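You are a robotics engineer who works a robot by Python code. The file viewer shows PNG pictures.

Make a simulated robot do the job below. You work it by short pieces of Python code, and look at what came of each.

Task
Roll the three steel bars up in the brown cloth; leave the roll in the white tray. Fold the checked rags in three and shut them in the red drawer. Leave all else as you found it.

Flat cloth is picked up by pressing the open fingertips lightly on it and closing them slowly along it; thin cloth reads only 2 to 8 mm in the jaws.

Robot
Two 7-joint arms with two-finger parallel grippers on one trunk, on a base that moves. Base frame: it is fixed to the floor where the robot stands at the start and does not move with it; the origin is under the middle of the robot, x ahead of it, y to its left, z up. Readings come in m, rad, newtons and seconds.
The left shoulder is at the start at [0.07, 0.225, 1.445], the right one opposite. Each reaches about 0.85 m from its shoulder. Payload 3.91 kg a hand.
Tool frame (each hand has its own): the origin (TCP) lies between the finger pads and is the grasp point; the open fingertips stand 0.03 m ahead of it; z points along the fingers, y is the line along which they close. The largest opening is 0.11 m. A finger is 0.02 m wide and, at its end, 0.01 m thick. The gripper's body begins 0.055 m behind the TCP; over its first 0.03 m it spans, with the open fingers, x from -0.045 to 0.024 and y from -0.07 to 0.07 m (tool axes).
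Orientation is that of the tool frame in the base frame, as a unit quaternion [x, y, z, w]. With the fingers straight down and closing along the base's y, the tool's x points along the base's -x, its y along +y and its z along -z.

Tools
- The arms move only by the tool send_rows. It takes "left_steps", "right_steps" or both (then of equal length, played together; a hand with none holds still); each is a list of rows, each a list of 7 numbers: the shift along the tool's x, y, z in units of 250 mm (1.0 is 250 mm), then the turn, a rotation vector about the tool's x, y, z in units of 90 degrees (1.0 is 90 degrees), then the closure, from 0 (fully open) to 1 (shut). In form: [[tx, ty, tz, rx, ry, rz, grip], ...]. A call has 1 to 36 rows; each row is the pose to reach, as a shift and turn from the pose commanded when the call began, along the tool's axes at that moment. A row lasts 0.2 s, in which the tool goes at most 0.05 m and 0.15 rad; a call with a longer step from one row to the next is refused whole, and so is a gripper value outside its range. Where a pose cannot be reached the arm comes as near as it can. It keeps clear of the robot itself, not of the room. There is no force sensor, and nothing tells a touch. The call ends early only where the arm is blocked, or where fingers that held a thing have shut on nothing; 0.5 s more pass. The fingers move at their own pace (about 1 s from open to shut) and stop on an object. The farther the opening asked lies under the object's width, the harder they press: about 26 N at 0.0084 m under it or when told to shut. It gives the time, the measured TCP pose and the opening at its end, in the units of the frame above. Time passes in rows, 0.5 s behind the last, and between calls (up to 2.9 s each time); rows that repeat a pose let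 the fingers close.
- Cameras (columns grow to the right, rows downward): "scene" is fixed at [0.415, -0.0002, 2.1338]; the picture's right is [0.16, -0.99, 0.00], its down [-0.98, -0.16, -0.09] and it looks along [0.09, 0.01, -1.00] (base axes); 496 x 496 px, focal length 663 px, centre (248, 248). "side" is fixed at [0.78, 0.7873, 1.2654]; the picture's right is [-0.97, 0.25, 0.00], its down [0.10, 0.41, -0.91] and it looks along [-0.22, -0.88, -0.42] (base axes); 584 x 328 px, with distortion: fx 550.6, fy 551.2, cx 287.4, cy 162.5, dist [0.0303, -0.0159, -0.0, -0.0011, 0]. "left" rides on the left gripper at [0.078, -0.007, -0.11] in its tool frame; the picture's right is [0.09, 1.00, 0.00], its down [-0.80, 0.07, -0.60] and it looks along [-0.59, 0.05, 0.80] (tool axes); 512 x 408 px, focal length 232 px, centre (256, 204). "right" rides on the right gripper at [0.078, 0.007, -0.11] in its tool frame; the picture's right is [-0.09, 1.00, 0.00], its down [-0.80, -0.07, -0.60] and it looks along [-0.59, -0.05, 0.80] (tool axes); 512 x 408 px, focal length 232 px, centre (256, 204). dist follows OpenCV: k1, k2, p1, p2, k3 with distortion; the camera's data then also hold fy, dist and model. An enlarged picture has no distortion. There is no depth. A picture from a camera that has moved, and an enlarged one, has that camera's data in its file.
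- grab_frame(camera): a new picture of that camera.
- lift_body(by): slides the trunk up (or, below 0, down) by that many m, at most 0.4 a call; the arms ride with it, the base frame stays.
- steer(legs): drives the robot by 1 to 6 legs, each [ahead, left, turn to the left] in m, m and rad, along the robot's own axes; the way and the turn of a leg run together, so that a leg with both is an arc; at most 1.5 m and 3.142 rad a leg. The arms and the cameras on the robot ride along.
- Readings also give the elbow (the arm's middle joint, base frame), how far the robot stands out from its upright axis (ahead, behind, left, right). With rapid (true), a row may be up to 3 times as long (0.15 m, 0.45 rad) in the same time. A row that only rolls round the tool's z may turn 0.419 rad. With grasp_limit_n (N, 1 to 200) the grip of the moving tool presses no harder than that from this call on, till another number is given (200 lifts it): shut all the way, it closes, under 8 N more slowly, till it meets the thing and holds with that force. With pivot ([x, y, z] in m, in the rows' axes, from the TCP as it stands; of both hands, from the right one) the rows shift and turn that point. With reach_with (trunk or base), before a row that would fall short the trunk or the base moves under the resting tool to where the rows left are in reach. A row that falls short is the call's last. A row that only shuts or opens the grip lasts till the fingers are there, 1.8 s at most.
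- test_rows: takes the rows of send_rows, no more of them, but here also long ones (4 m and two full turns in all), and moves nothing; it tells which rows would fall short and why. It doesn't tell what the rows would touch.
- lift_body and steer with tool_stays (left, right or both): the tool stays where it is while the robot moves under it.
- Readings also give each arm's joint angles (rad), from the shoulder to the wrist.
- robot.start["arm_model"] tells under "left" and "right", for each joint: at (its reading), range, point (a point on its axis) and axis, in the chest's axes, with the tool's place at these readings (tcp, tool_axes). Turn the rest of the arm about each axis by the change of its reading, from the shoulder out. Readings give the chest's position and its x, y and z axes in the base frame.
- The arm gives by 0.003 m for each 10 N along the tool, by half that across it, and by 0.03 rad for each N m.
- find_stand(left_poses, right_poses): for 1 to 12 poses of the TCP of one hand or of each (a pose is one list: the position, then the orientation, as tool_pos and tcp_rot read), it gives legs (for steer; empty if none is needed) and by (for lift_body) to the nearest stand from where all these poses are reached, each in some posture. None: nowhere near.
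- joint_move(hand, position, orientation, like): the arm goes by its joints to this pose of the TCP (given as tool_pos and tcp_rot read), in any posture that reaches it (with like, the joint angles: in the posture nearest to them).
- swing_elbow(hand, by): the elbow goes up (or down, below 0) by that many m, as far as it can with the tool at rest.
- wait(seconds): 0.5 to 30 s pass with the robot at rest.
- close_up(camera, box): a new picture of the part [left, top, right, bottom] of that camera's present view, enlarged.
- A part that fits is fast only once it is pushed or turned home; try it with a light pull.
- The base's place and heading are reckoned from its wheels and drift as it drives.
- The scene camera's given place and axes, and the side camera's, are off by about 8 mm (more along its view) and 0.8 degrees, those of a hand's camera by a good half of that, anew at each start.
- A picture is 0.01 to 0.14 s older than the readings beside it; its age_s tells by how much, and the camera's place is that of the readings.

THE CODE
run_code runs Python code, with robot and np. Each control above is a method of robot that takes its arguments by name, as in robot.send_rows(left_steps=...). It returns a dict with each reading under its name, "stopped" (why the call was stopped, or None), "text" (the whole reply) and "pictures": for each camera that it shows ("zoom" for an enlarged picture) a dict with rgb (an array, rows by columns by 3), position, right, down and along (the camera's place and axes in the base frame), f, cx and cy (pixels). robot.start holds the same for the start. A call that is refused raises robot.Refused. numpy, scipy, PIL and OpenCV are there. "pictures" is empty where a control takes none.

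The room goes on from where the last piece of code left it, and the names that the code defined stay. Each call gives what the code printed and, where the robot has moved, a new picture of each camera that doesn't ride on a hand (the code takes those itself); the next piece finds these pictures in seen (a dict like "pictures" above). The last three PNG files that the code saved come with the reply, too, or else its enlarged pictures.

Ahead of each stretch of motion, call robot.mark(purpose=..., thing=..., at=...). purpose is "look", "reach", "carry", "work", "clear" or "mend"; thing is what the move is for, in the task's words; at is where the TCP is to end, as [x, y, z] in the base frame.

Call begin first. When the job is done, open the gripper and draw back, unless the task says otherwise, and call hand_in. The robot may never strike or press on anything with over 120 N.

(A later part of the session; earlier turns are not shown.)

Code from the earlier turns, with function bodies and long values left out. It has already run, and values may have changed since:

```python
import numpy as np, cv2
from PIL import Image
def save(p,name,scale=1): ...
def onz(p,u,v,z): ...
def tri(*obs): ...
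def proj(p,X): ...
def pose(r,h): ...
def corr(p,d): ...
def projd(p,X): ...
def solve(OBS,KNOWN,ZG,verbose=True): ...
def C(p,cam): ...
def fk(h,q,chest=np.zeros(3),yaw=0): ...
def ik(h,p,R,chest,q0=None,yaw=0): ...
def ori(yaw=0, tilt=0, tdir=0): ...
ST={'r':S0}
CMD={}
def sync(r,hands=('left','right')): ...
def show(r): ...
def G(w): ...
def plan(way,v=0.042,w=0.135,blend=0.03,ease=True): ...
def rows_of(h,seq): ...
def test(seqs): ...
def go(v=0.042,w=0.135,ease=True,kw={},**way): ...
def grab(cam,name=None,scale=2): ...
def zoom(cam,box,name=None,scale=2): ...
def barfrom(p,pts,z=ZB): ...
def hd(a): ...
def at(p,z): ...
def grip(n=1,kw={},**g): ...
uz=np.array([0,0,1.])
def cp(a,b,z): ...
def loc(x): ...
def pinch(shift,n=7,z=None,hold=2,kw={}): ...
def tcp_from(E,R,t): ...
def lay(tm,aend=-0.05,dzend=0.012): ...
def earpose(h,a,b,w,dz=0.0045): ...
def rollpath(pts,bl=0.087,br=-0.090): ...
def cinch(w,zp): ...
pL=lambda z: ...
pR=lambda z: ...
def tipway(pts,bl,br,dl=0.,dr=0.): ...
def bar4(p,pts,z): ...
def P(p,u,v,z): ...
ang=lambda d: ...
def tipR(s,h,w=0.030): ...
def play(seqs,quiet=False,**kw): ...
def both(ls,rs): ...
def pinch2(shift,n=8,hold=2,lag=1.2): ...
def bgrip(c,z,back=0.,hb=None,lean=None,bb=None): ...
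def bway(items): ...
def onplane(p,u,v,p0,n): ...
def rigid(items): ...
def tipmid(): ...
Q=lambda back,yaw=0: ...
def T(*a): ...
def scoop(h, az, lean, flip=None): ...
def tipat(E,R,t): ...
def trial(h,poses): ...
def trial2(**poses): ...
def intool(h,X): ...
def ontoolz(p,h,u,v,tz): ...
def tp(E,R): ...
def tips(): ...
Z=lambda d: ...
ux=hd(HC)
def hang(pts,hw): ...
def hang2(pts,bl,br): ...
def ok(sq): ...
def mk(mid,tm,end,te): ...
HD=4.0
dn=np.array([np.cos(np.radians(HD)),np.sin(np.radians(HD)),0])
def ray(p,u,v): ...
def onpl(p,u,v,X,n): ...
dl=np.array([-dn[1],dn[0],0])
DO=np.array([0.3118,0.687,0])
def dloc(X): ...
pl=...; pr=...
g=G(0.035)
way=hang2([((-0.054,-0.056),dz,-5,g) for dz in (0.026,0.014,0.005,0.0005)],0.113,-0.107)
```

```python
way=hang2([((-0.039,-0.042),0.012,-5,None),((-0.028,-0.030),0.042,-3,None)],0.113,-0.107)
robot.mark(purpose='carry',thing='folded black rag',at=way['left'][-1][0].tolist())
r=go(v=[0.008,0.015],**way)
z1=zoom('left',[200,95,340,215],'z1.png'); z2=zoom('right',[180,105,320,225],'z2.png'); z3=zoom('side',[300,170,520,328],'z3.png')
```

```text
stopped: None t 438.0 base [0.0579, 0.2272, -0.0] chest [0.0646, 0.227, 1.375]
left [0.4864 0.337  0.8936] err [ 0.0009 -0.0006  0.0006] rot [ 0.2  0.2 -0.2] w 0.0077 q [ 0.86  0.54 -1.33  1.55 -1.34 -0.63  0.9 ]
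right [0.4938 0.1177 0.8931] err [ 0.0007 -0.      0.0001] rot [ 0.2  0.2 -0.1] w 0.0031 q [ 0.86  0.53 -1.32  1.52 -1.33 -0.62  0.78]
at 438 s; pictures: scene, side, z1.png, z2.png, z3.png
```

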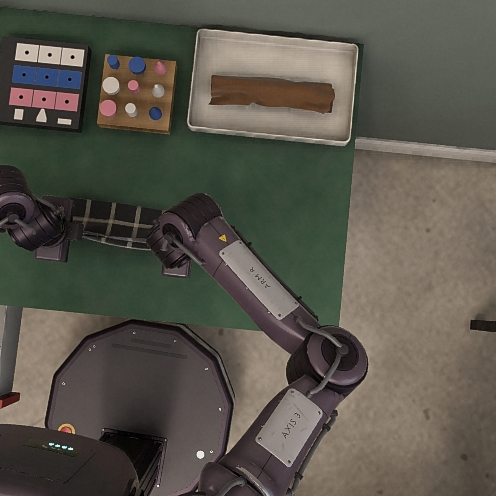

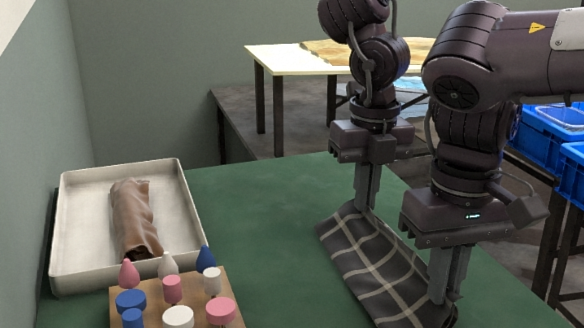

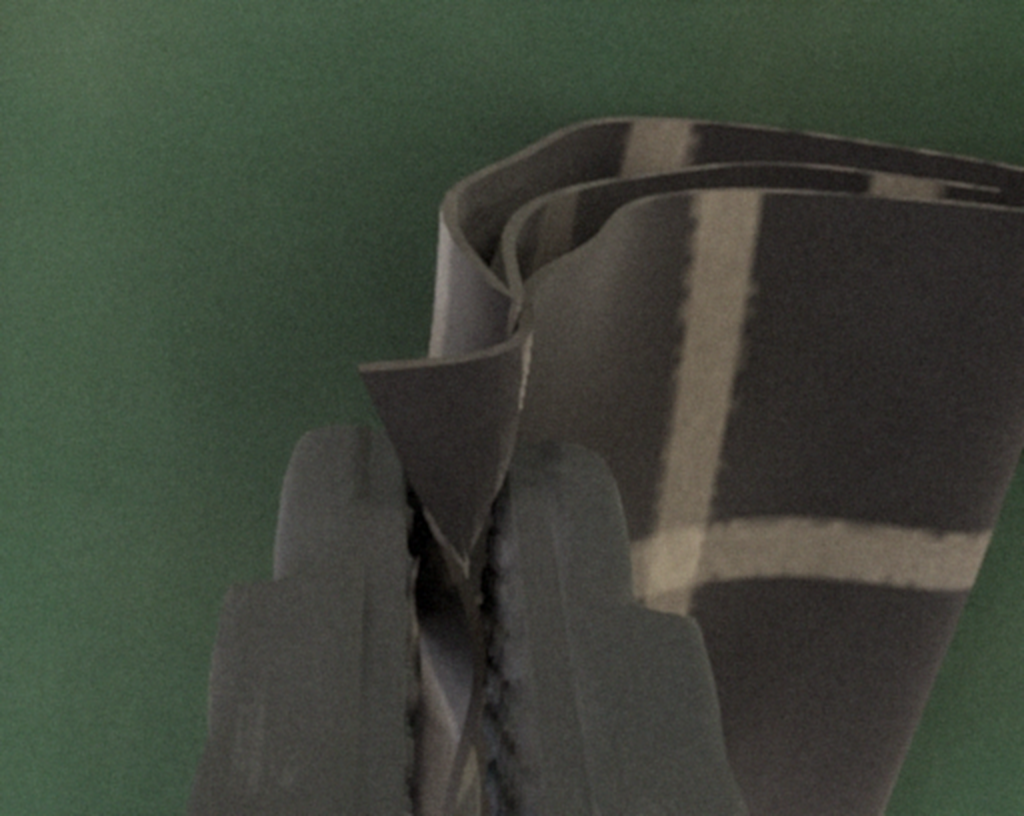

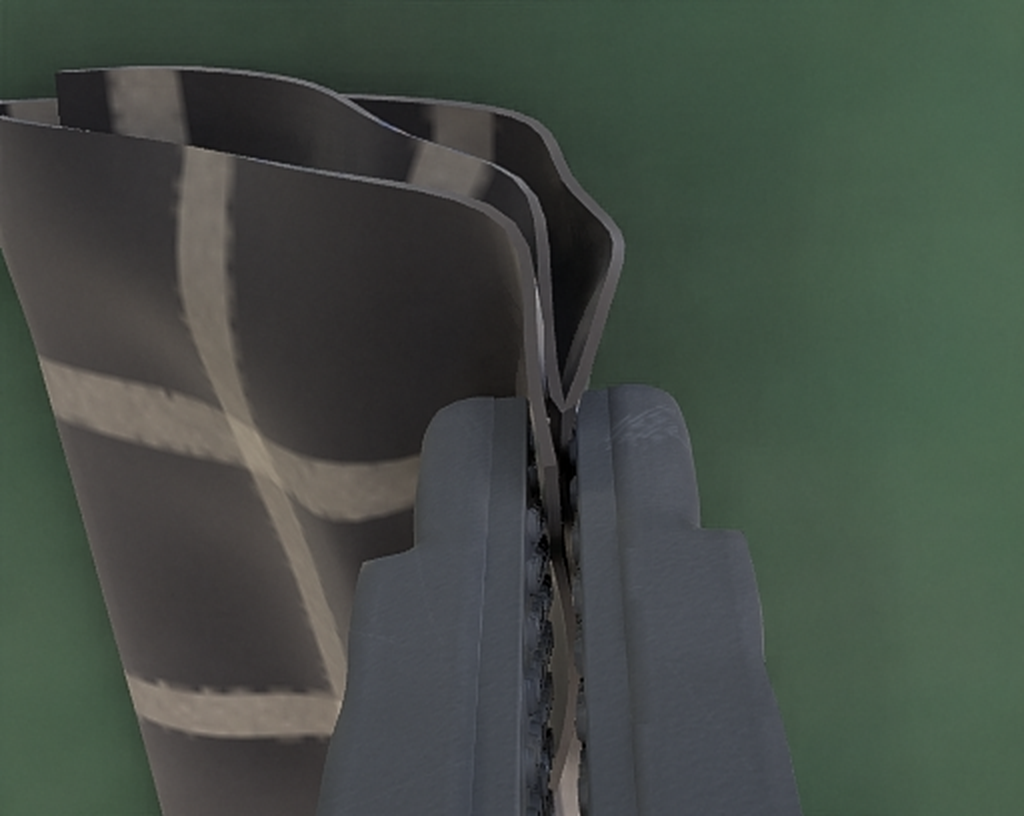

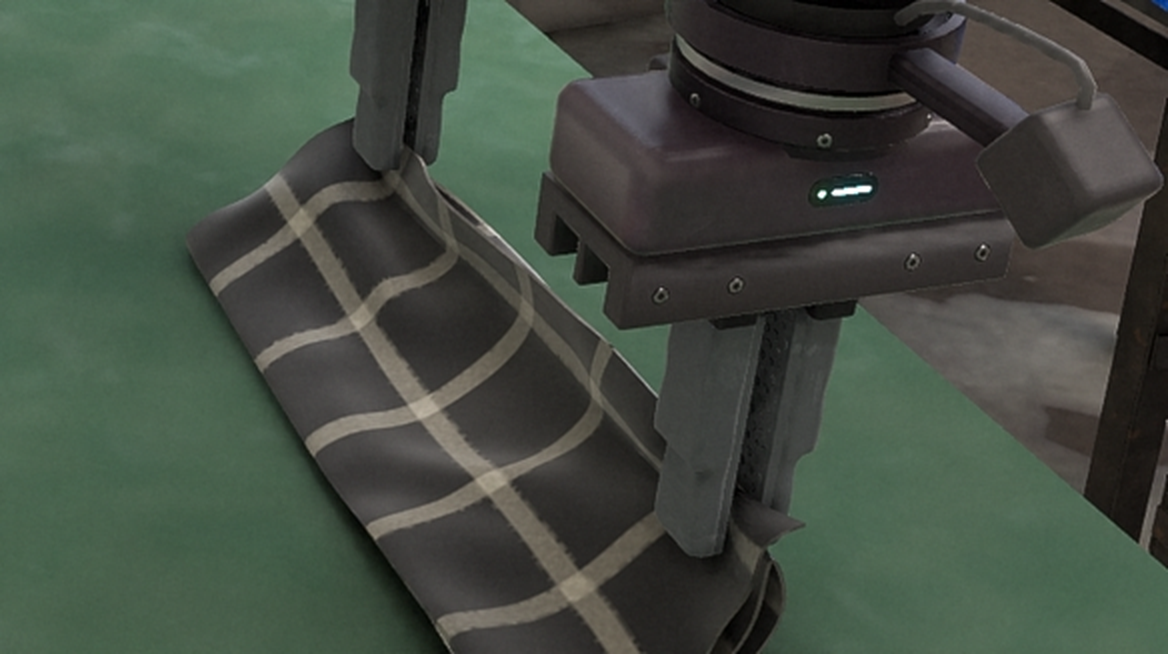

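```python
way=hang2([((-0.02,-0.022),0.08,-2,None),((-0.02,-0.022),0.118,0,None)],0.113,-0.107)
robot.mark(purpose='carry',thing='folded black rag',at=way['left'][-1][0].tolist())
r=go(v=[0.016,0.016],**way)
z1=zoom('left',[180,75,360,235],'z1.png'); z2=zoom('right',[160,85,340,245],'z2.png'); z3=zoom('side',[300,130,520,328],'z3.png')
```

```text
stopped: None t 439.8 base [0.0578, 0.2272, -0.0] chest [0.065, 0.227, 1.3763]
left [0.4956 0.3371 0.9689] err [ 0.0006 -0.0009 -0.0001] rot [ 0.2  0.  -0.2] w 0.0077 q [ 1.22  0.56 -1.58  1.68 -1.4  -0.32  1.13]
right [0.5038 0.1182 0.9689] err [ 0.0012  0.0001 -0.0001] rot [-0.   0.2 -0.1] w 0.0031 q [ 1.22  0.55 -1.57  1.64 -1.4  -0.31  1.02]
at 441 s; pictures: scene, side, z1.png, z2.png, z3.png
```

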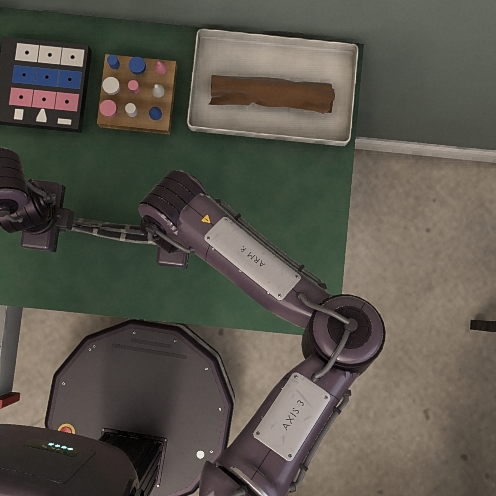

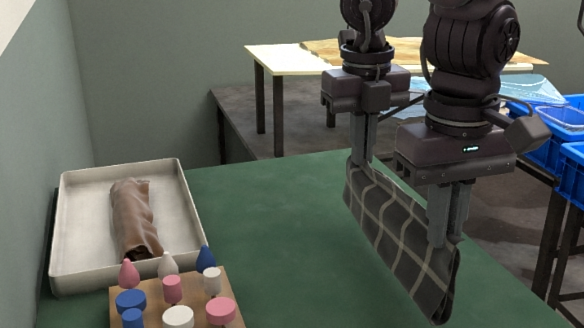

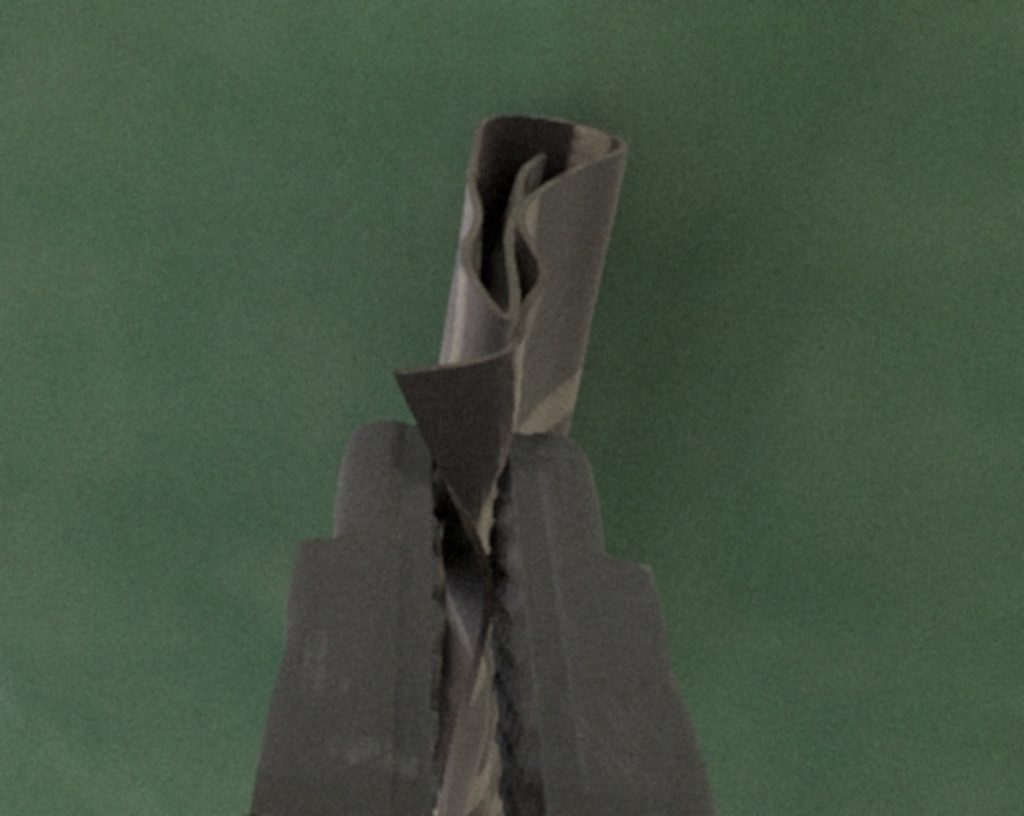

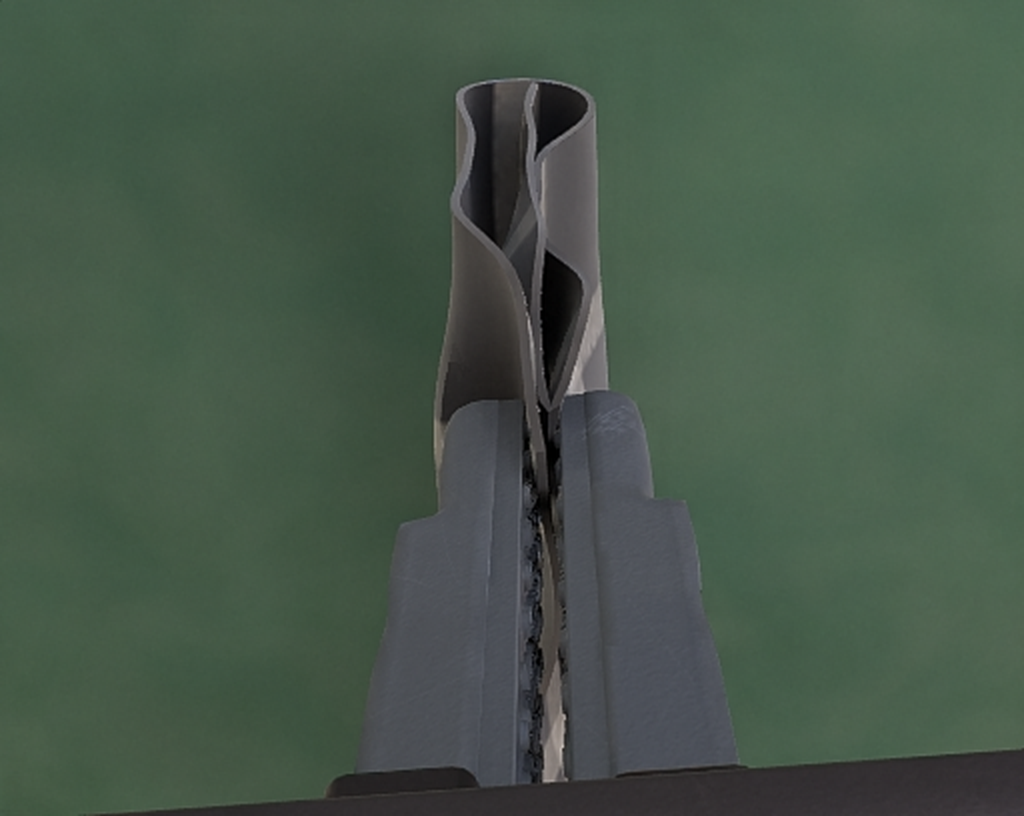

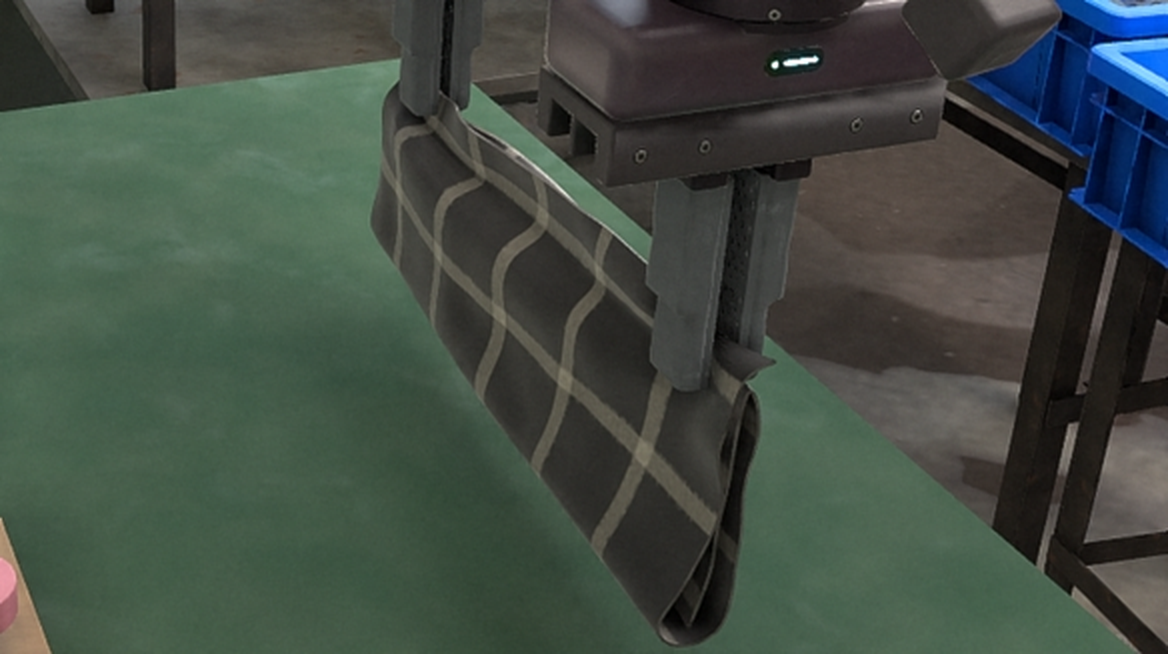

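```python
tgt=DO+dn*(-0.05)+dl*(-0.02); M=tipmid(); leg=[float(tgt[0]-M[0]),float(tgt[1]-M[1]),0.0]; print(leg)
BASE0=np.array(ST['r']['robot x, y, heading'])
robot.mark(purpose='carry',thing='folded black rag to the red drawer',at=(CMD['left'][0]+np.array([leg[0],leg[1],0])).tolist())
r=robot.steer(legs=[leg]); sync(r); print(r['text'][:900])
pl=grab('left','l.png'); pr=grab('right','r.png')
```

```text
[-0.23552858283542832, 0.4354807095559419, 0.0]
clock: 444.4
left_tool_pos: [0.2553, 0.7886, 0.969]
left_tcp_rot: [0.686, 0.727, 0.001, 0.0]
left_gripper_width: 0.0031
left_joint angles: [1.216, 0.562, -1.578, 1.676, -1.4, -0.323, 1.126]
left_elbow: [0.132, 1.043, 1.284]
right_tool_pos: [0.267, 0.5694, 0.969]
right_tcp_rot: [0.728, -0.685, -0.001, 0.001]
right_gripper_width: 0.0031
right_joint angles: [1.216, 0.545, -1.571, 1.637, -1.401, -0.314, 1.021]
right_elbow: [0.147, 0.312, 1.284]
trunk travel left (down, up): [-0.872, 0.068]
robot x, y, heading: [-0.185, 0.6702, 0.017]
stands out: [0.53, 0.26, 0.43, 0.43]
chest position: [-0.1736, 0.6705, 1.3763]
chest axes: [[0.9998, 0.0171, -0.0042], [-0.0171, 0.9999, -0.0005], [0.0042, 0.0006, 1.0]]
at 445 s; pictures: scene, side, l.png, r.png
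```

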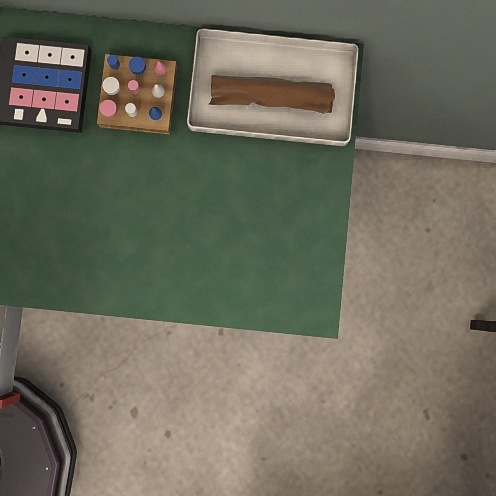

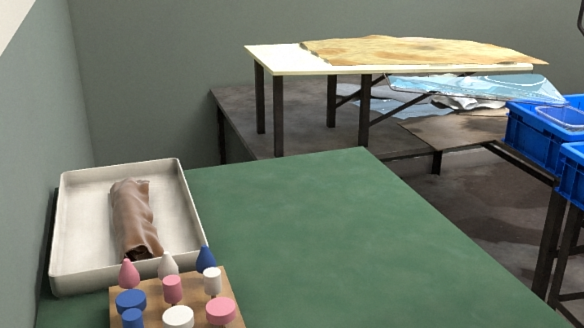

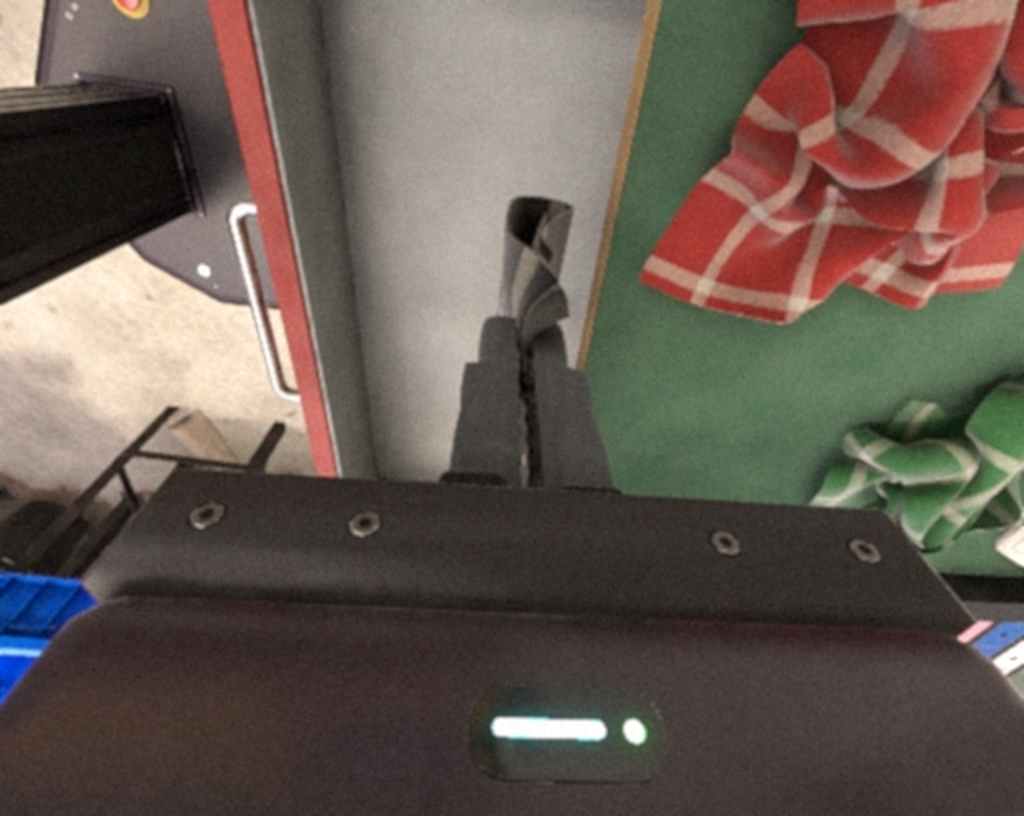

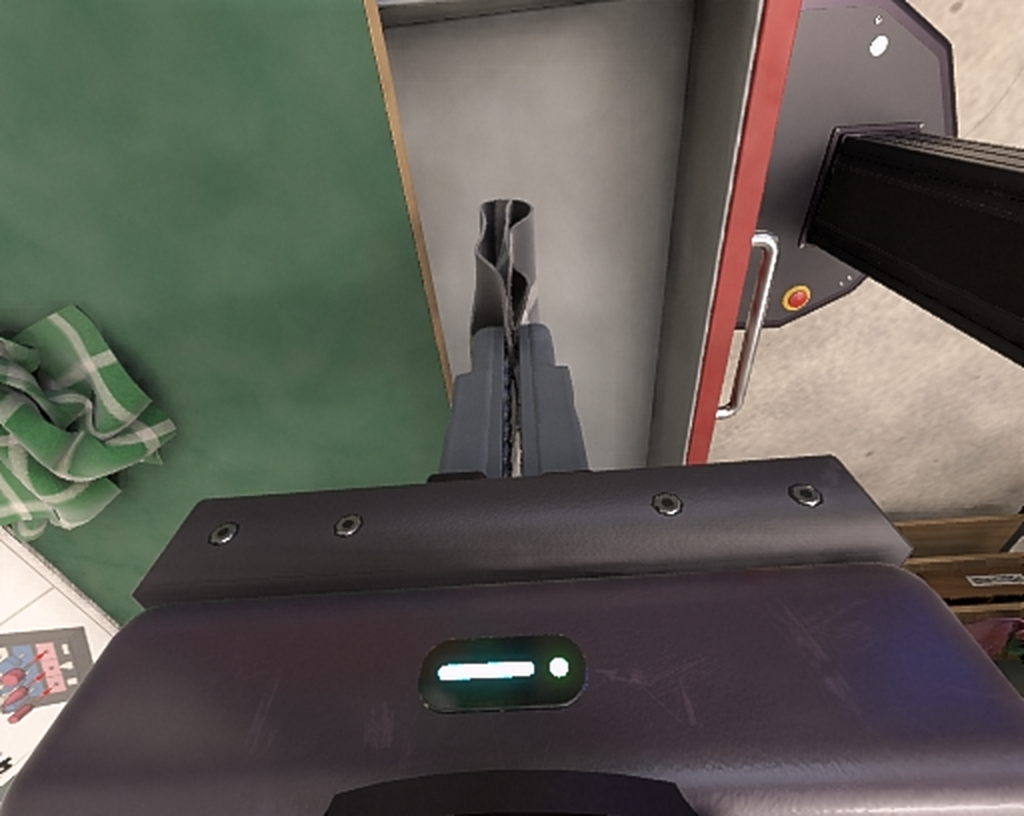

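```python
print('edge L',dloc(P(pl,663,0,0.82)),dloc(P(pl,587,365,0.82)),'R',dloc(P(pr,363,0,0.82)),dloc(P(pr,449,400,0.82)))
print('front inner L',dloc(P(pl,245,0,0.783)),dloc(P(pl,335,475,0.783)),'R',dloc(P(pr,768,0,0.783)),dloc(P(pr,690,462,0.783)))
print('handle',T((pl,240,212),(pr,735,412)),T((pl,285,396),(pr,770,240)))
print([dloc(x) for x in (T((pl,240,212),(pr,735,412))[0],T((pl,285,396),(pr,770,240))[0])])
for zz in (0.675,0.685,0.695): print(zz,'floor L',dloc(P(pl,322,0,zz)),dloc(P(pl,378,475,zz)),'R',dloc(P(pr,694,0,zz)),dloc(P(pr,648,462,zz)),'side',dloc(P(pr,385,28,zz)),dloc(P(pr,600,2,zz)))
print({h:dloc(x) for h,x in tips().items()})
plD=pl; prD=pr
z1=zoom('left',[220,80,320,190],'z1.png')
```

```text
edge L [0.0026 0.2029 0.82  ] [0.0013 0.0281 0.82  ] R [-0.001  -0.2219  0.82  ] [ 0.0009 -0.0145  0.82  ]
front inner L [-0.1845  0.1919  0.783 ] [-0.1893 -0.1206  0.783 ] R [-0.1866 -0.2059  0.783 ] [-0.1866  0.0989  0.783 ]
handle (array([0.0692, 0.7526, 0.7393]), [0.0012, 0.0012]) (array([0.0791, 0.5981, 0.737 ]), [0.0011, 0.0011])
[array([-0.2374,  0.0824,  0.7393]), array([-0.2383, -0.0725,  0.737 ])]
0.675 floor L [-0.1824  0.2009  0.675 ] [-0.1874 -0.228   0.675 ] R [-0.1844 -0.2152  0.675 ] [-0.1832  0.2002  0.675 ] side [ 0.0211 -0.2221  0.675 ] [-0.1229 -0.2206  0.675 ]
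0.685 floor L [-0.1793  0.2003  0.685 ] [-0.1841 -0.2178  0.685 ] R [-0.1813 -0.2147  0.685 ] [-0.1802  0.1904  0.685 ] side [ 0.0192 -0.2214  0.685 ] [-0.1213 -0.2199  0.685 ]
0.695 floor L [-0.1761  0.1998  0.695 ] [-0.1809 -0.2076  0.695 ] R [-0.1782 -0.2142  0.695 ] [-0.1771  0.1807  0.695 ] side [ 0.0172 -0.2207  0.695 ] [-0.1198 -0.2193  0.695 ]
{'left': array([-0.0492,  0.1053,  0.939 ]), 'right': array([-0.053 , -0.1142,  0.939 ])}
at 445 s; pictures: z1.png
```

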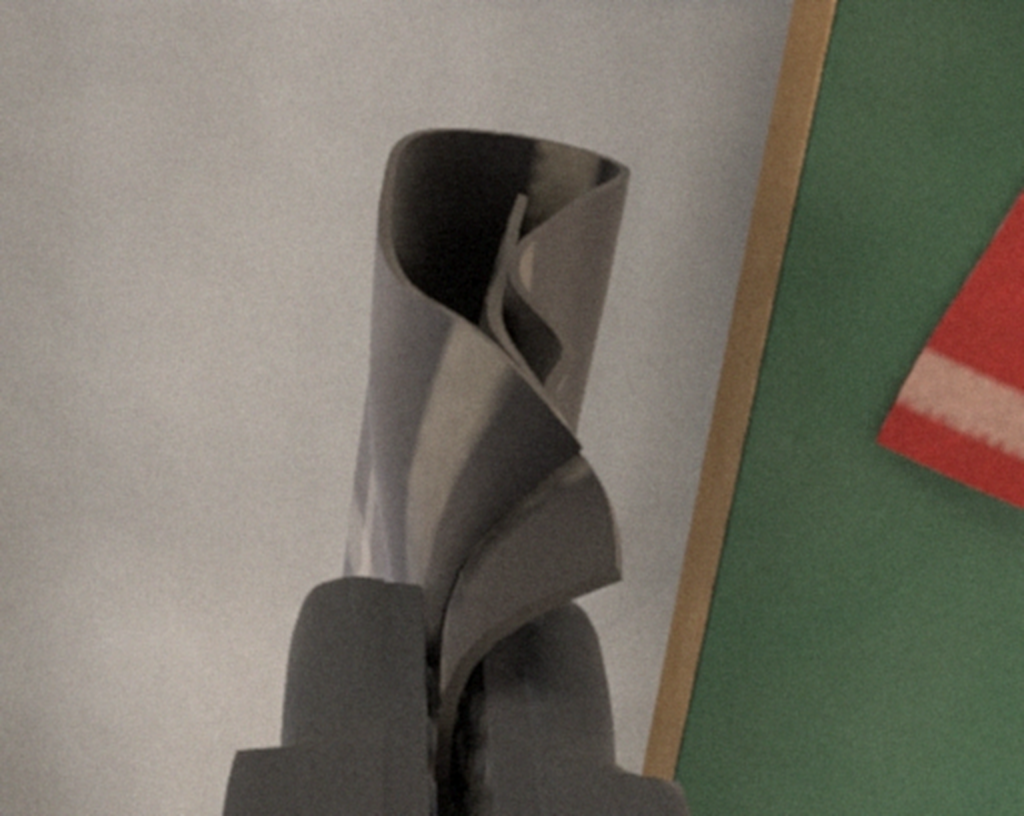

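```python
def dpt(d,l,z): return DO+dn*d+dl*l+uz*z
def dway(pts,ll,lr):
    way={'left':[],'right':[]}
    for d,zz,ti,g in pts:
        for h,s,l in (('left',1,ll),('right',-1,lr)):
            R=ori(-90*s+HD,ti,HD); way[h].append((tp(dpt(d,l,zz),R),R,g))
    return way
way=dway([(-0.036,0.83,-3,None),(-0.034,0.782,-4,None),(-0.055,0.763,-2,None),(-0.092,0.734,2,None),(-0.121,0.704,5,None)],0.1053,-0.1142)
sq=plan(way,v=[0.035,0.025,0.015,0.016,0.014]); print(ok(sq))
def bodylow(h,p,R): return [dloc(p+R.apply([0,s*0.07,-0.055])) for s in (1,-1)]
for p,R,_ in sq['left'][4:]: print(bodylow('left',p,R))
if ok(sq).startswith('ok'):
    robot.mark(purpose='carry',thing='folded black rag into the red drawer',at=way['left'][-1][0].tolist())
    r=play(sq); pl=grab('left','l.png'); pr=grab('right','r.png')
```

```text
ok 15
[array([0.0296, 0.1053, 0.8999]), array([-0.1102,  0.1053,  0.8916])]
[array([0.0282, 0.1053, 0.8784]), array([-0.1115,  0.1053,  0.8695])]
[array([0.0222, 0.1053, 0.8629]), array([-0.1176,  0.1053,  0.8552])]
[array([0.0127, 0.1053, 0.8515]), array([-0.1272,  0.1053,  0.8465])]
[array([0.0025, 0.1053, 0.8401]), array([-0.1374,  0.1053,  0.8382])]
[array([-0.008 ,  0.1053,  0.8286]), array([-0.148 ,  0.1053,  0.83  ])]
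[array([-0.018 ,  0.1053,  0.8171]), array([-0.1579,  0.1053,  0.8216])]
[array([-0.0269,  0.1053,  0.8058]), array([-0.1667,  0.1053,  0.813 ])]
[array([-0.0351,  0.1053,  0.7946]), array([-0.1748,  0.1053,  0.8042])]
[array([-0.0414,  0.1053,  0.7859]), array([-0.1809,  0.1053,  0.7974])]
[array([-0.0439,  0.1053,  0.7826]), array([-0.1833,  0.1053,  0.7948])]
stopped: None t 447.8 base [-0.185, 0.6702, 0.017] chest [-0.1741, 0.6698, 1.3761]
left [0.1861 0.7835 0.7345] err [-0.0003 -0.0003  0.0006] rot [ 0.  -0.1 -0.1] w 0.0031 q [ 0.84  0.34 -1.82  1.13 -0.88 -0.35  0.78]
right [0.2017 0.5643 0.7339] err [ 0.     -0.0005  0.    ] rot [ 0.1  0.1 -0.1] w 0.0031 q [ 0.86  0.32 -1.82  1.08 -0.89 -0.32  0.66]
at 448 s; pictures: scene, side, l.png, r.png
```

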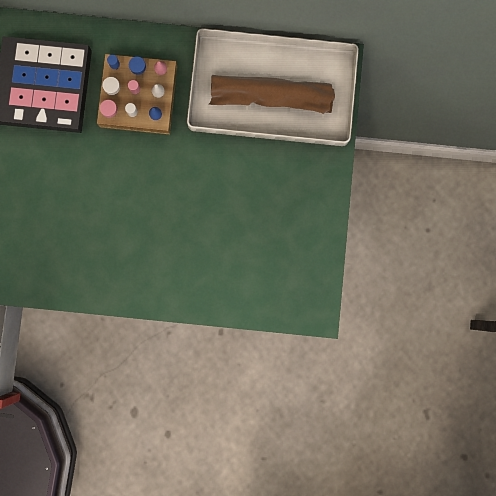

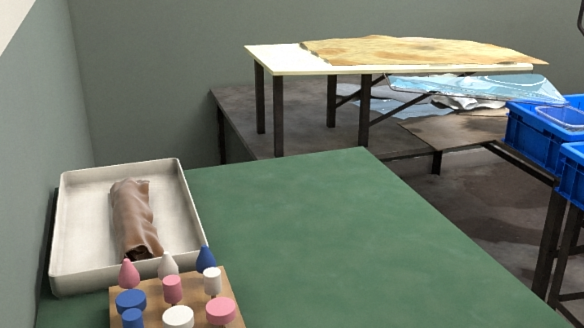

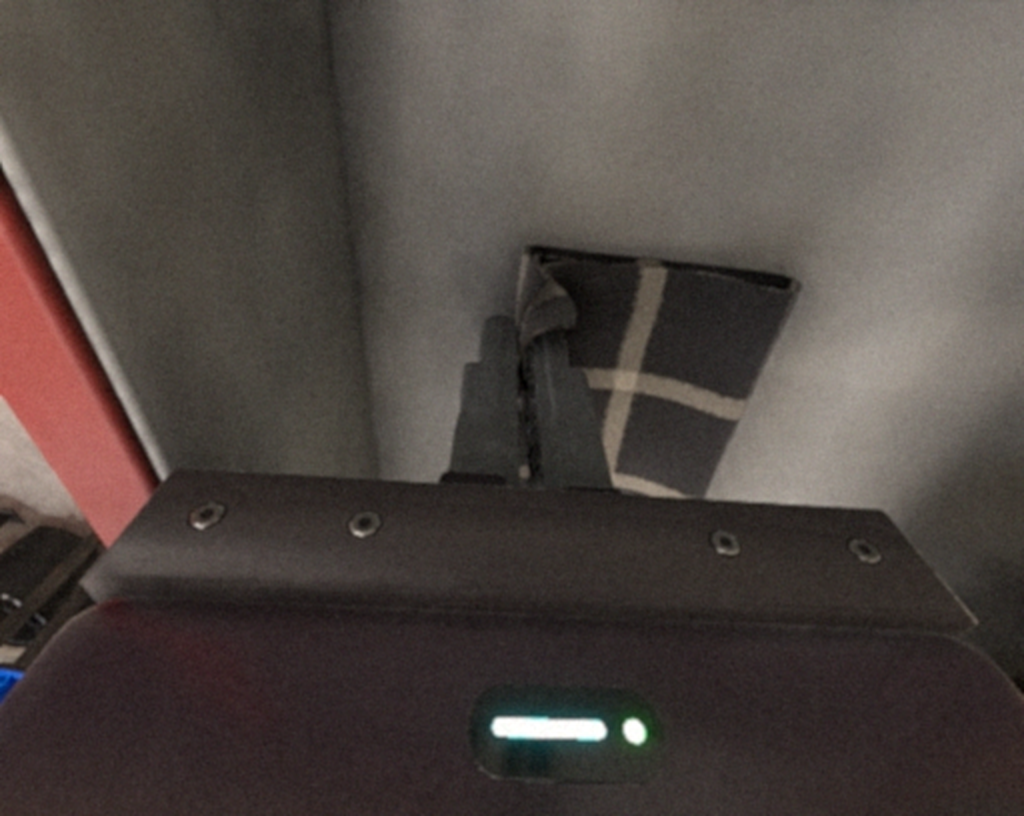

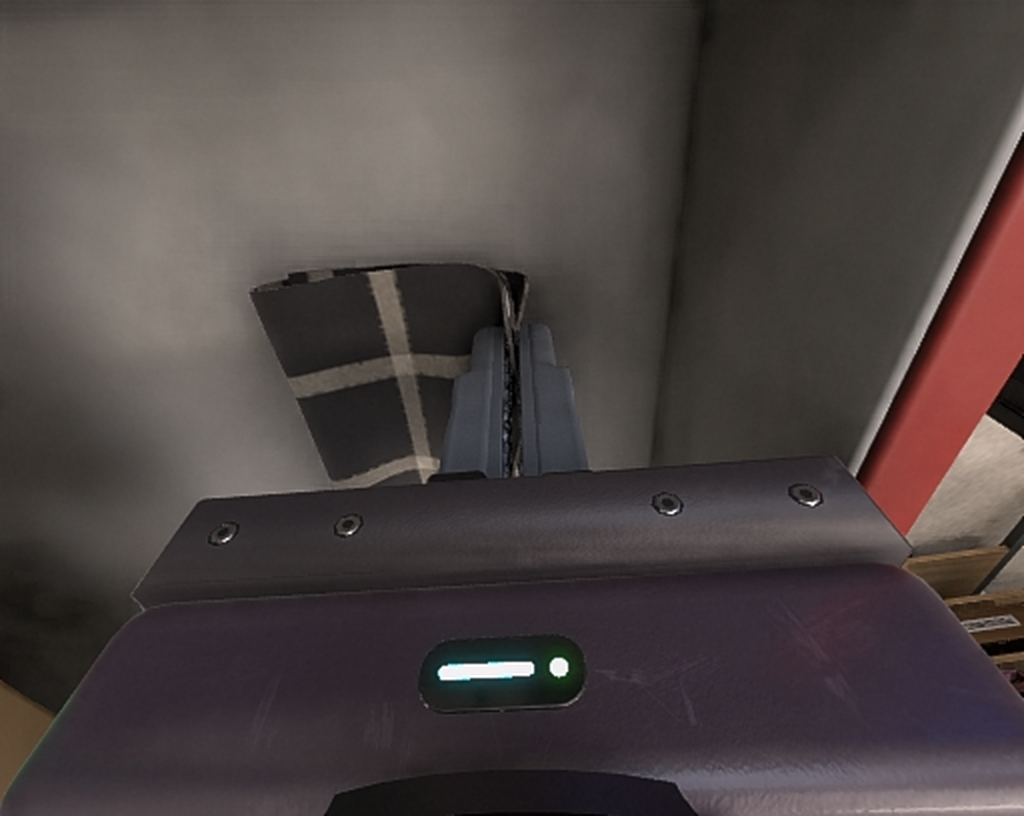

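```python
g=G(0.022)
w1=dway([(-0.128,0.706,4,None),(-0.129,0.707,4,g)],0.1053,-0.1142)
w2=dway([(-0.141,0.713,2,g)],0.119,-0.122); w3=dway([(-0.138,0.75,2,g),(-0.11,0.85,0,G(0.028))],0.125,-0.125)
way={h:w1[h]+w2[h]+w3[h] for h in w1}
sq=plan(way,v=[0.008,0.0005,0.009,0.02,0.04]); print(ok(sq))
print(min(min(x[2] for x in bodylow('left',p,R) if x[0]<-0.178) for p,R,_ in sq['left'][:9]))
if ok(sq).startswith('ok'):
    robot.mark(purpose='clear',thing='folded black rag in the red drawer',at=way['left'][-1][0].tolist())
    r=play(sq); pl=grab('left','l.png'); pr=grab('right','r.png')
```

```text
ok 13
0.795
stopped: None t 451.5 base [-0.185, 0.6702, 0.017] chest [-0.1738, 0.6699, 1.3763]
left [0.1935 0.8039 0.88  ] err [ 0.0002 -0.0001  0.    ] rot [ 0.2  0.1 -0. ] w 0.0281 q [ 1.04  0.63 -1.7   1.71 -1.17 -0.48  1.06]
right [0.2105 0.5534 0.8798] err [-0.0003 -0.0012 -0.0002] rot [ 0.2 -0.1 -0.2] w 0.0291 q [ 1.06  0.6  -1.7   1.66 -1.16 -0.46  0.94]
at 452 s; pictures: scene, side, l.png, r.png
```

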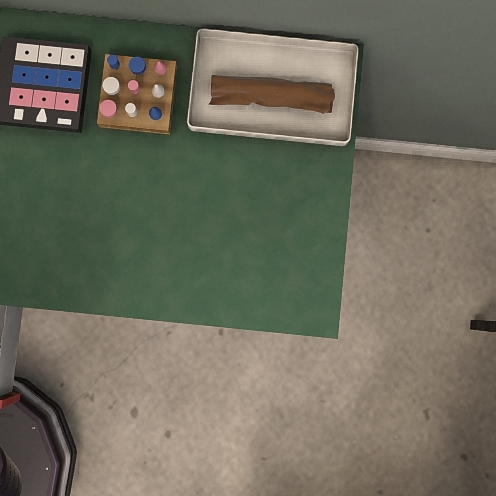

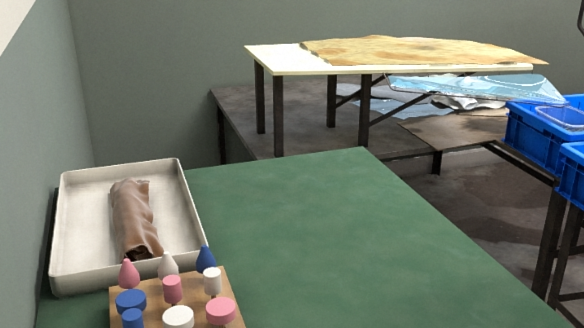

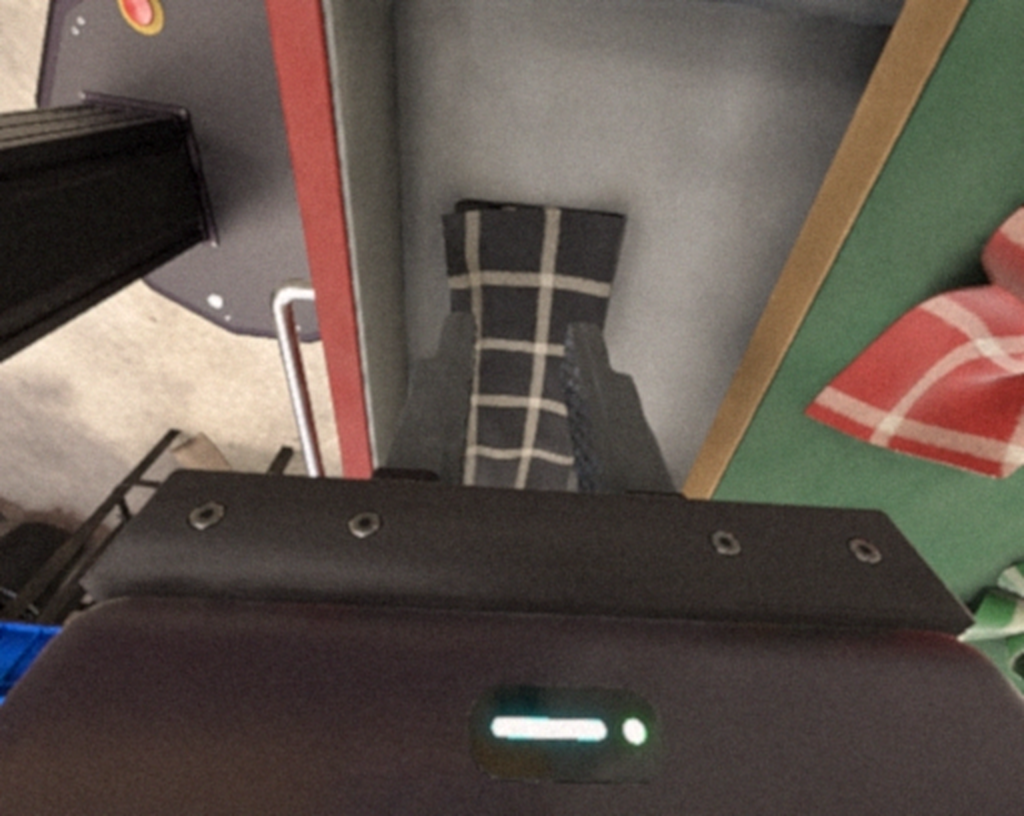

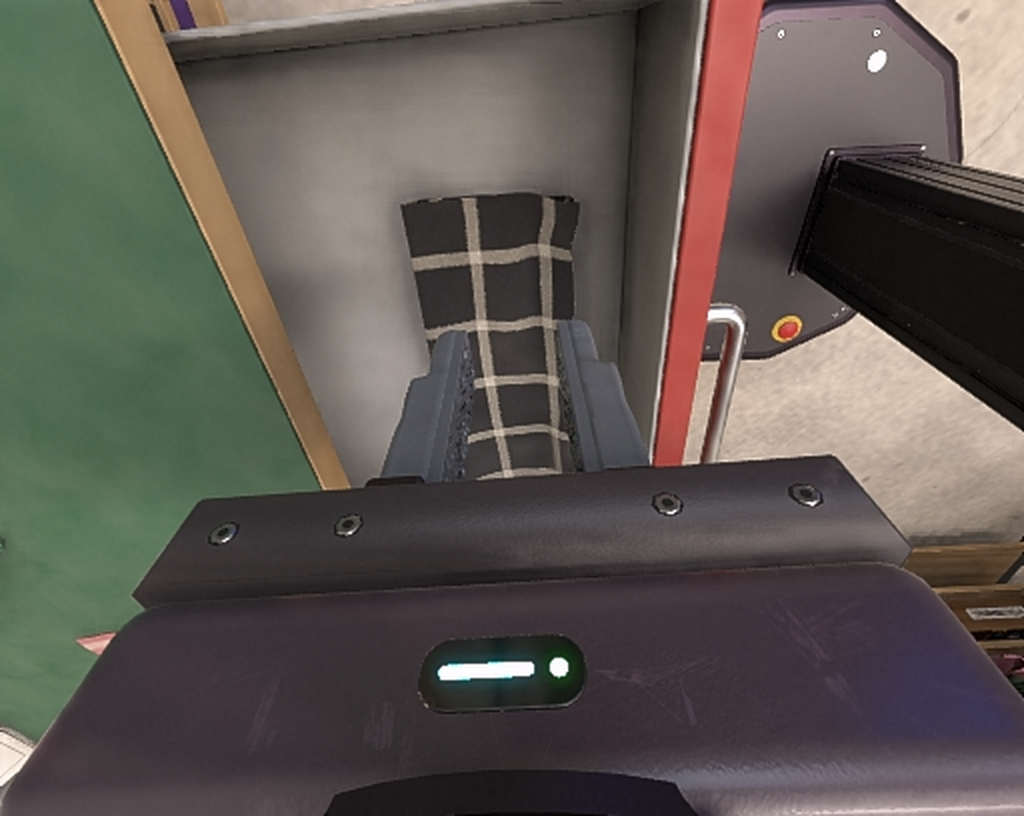

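```python
print('strip',[dloc(P(pl,u,v,0.687)) for u,v in ((444,214),(625,215))],[dloc(P(pr,u,v,0.687)) for u,v in ((401,205),(578,203))])
X,res=T((plD,640,277),(pl,808,411)); print('red corner',X,res)
print('red other',T((plD,790,322),(pl,1003,477)), T((plD,700,297),(pl,878,438)))
print('via right',T((plD,640,277),(pr,77,638)))
for u,v in ((797,25),(803,45),(920,308),(1010,285),(845,283),(700,180),(735,150)): print((u,v),P(plD,u,v,0.825))
z1=zoom('left',[380,90,512,260],'z1.png'); pl2=pl
```

```text
strip [array([-0.1545,  0.1208,  0.687 ]), array([-0.045 ,  0.1301,  0.687 ])] [array([-0.0432, -0.1422,  0.687 ]), array([-0.1513, -0.1329,  0.687 ])]
red corner [0.3267 0.7753 0.8201] [0.0001, 0.0001]
red other (array([0.4078, 0.7696, 0.8415]), [0.0006, 0.0006]) (array([0.3621, 0.7695, 0.824 ]), [0.001, 0.001])
via right (array([0.3816, 0.7365, 0.8418]), [0.0701, 0.0701])
(797, 25) [0.3562 0.8895 0.825 ]
(803, 45) [0.3619 0.8838 0.825 ]
(920, 308) [0.4888 0.7827 0.825 ]
(1010, 285) [0.529  0.8024 0.825 ]
(845, 283) [0.4381 0.7902 0.825 ]
(700, 180) [0.339  0.8282 0.825 ]
(735, 150) [0.3503 0.8429 0.825 ]
at 452 s; pictures: z1.png
```

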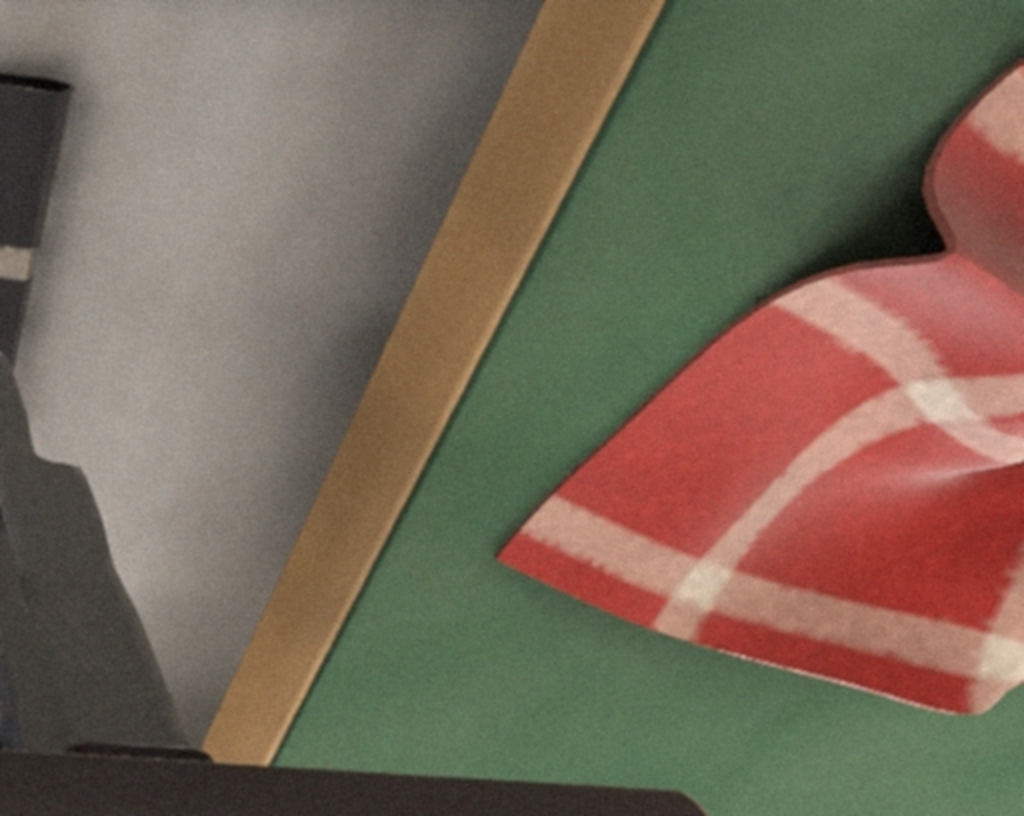

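```python
print(T((plD,797,25),(pr,77,638)))
z2=zoom('right',[0,260,110,380],'z2.png')
im=Image.fromarray(plD['rgb']).crop((300,0,512,190)).resize((1060,950),Image.BICUBIC); im.save('c.png')
```

```text
(array([0.4477, 0.8398, 0.8021]), [0.0924, 0.0924])
at 452 s; pictures: z2.png, c.png
```

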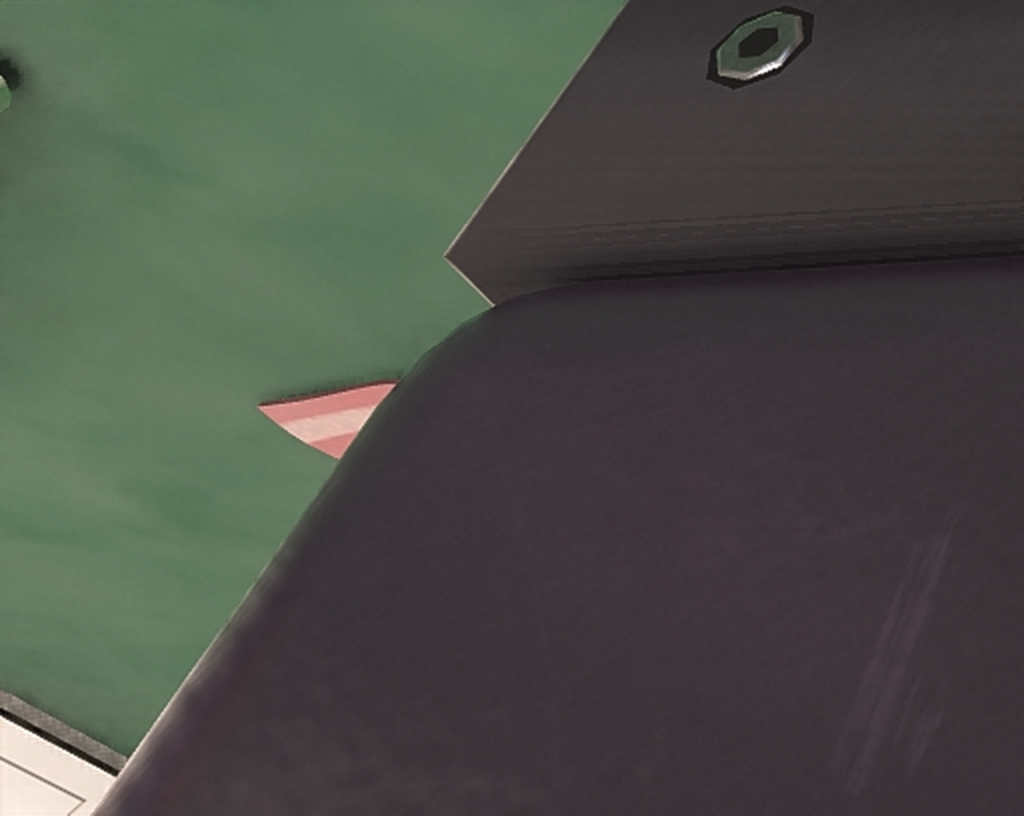

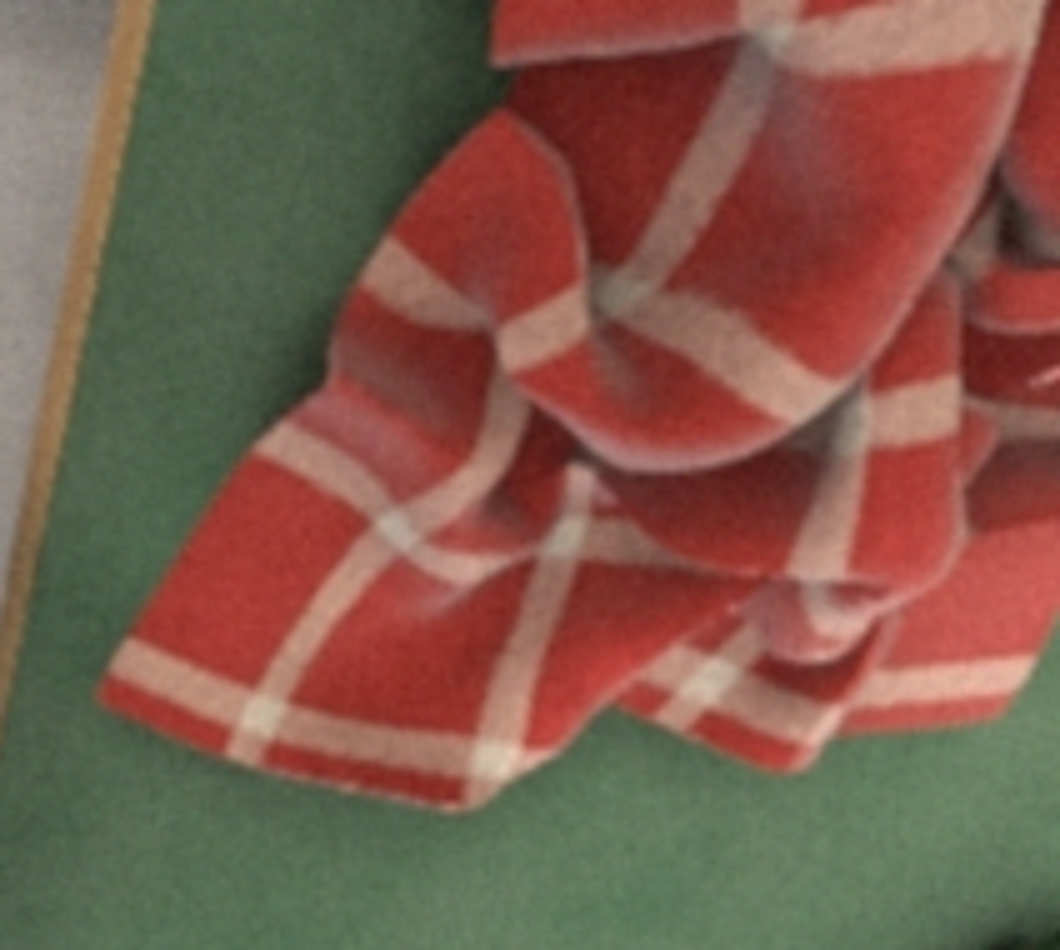

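```python
c2,res=T((plD,1001,287),(z2,258,405)); print(c2,res)
print('edge from c2',P(plD,940,293,c2[2]),P(z2,395,383,c2[2]),'side',P(plD,1022,252,c2[2]),P(z2,340,457,c2[2]))
c1=np.array([0.3267,0.7753,0.8205])
print('edge from c1',P(z1,690,642,0.823),'side',P(z1,700,365,0.822),P(z1,497,557,0.8205))
RA=ori(-8); RB=ori(180+0)
def q4(R): return R.as_quat().tolist()
pa=[0.342,0.791,0.85]; pb=[float(c2[0]-0.013),float(c2[1]+0.018),0.85]
r_=robot.find_stand(left_poses=[pa+q4(RA)],right_poses=[pb+q4(RB)]); print(r_['text'][:400])
for bx,by,cz in ((-0.185,0.67,1.375),(-0.05,0.67,1.375),(-0.03,0.70,1.30),(0.0,0.70,1.30),(0.0,0.67,1.375)):
    ch=np.array([bx+0.01,by,cz])
    a=ik('left',np.array(pa),RA,ch,ST['r']['left_joint angles']); b=ik('right',np.array(pb),RB,ch,ST['r']['right_joint angles'])
    print(bx,by,cz,'L',a[0].round(2),round(a[1],4),round(a[2],3),'R',b[0].round(2),round(b[1],4),round(b[2],3))
```

```text
[0.5316 0.7992 0.82  ] [0.0006, 0.0006]
edge from c2 [0.499  0.7911 0.82  ] [0.4988 0.7918 0.82  ] side [0.5268 0.8188 0.82  ] [0.528  0.8228 0.82  ]
edge from c1 [0.3696 0.7632 0.823 ] side [0.3354 0.8166 0.822 ] [0.325  0.7746 0.8205]
legs: [[0.225, 0.15, 0.0]]
by: -0.1
-0.185 0.67 1.375 L [ 0.96  0.3  -1.37  0.91 -1.19 -0.44  1.9 ] 0.0 0.0 R [ 0.87 -0.35 -0.69  0.23 -0.2  -0.51 -2.19] 0.0654 0.596
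-0.05 0.67 1.375 L [ 0.82  0.57 -1.46  1.54 -1.2  -0.59  2.24] 0.0 0.0 R [ 0.77 -0.35 -0.75  0.42 -0.43 -0.9  -1.96] 0.0161 0.259
-0.03 0.7 1.3 L [ 0.98  0.55 -1.51  1.77 -1.41 -0.53  2.58] 0.0 0.0 R [ 0.82 -0.35 -0.55  0.54 -0.74 -1.29 -1.79] 0.0019 0.045
0.0 0.7 1.3 L [ 0.96  0.58 -1.54  1.86 -1.41 -0.56  2.66] 0.0 0.0 R [ 0.87 -0.35 -0.66  0.5  -1.03 -1.22 -1.46] 0.0 0.0
0.0 0.67 1.375 L [ 0.77  0.64 -1.5   1.7  -1.18 -0.66  2.33] 0.0 0.0 R [ 0.7  -0.35 -0.76  0.51 -0.52 -1.05 -1.86] 0.0074 0.138
at 452 s; pictures: scene, side
```

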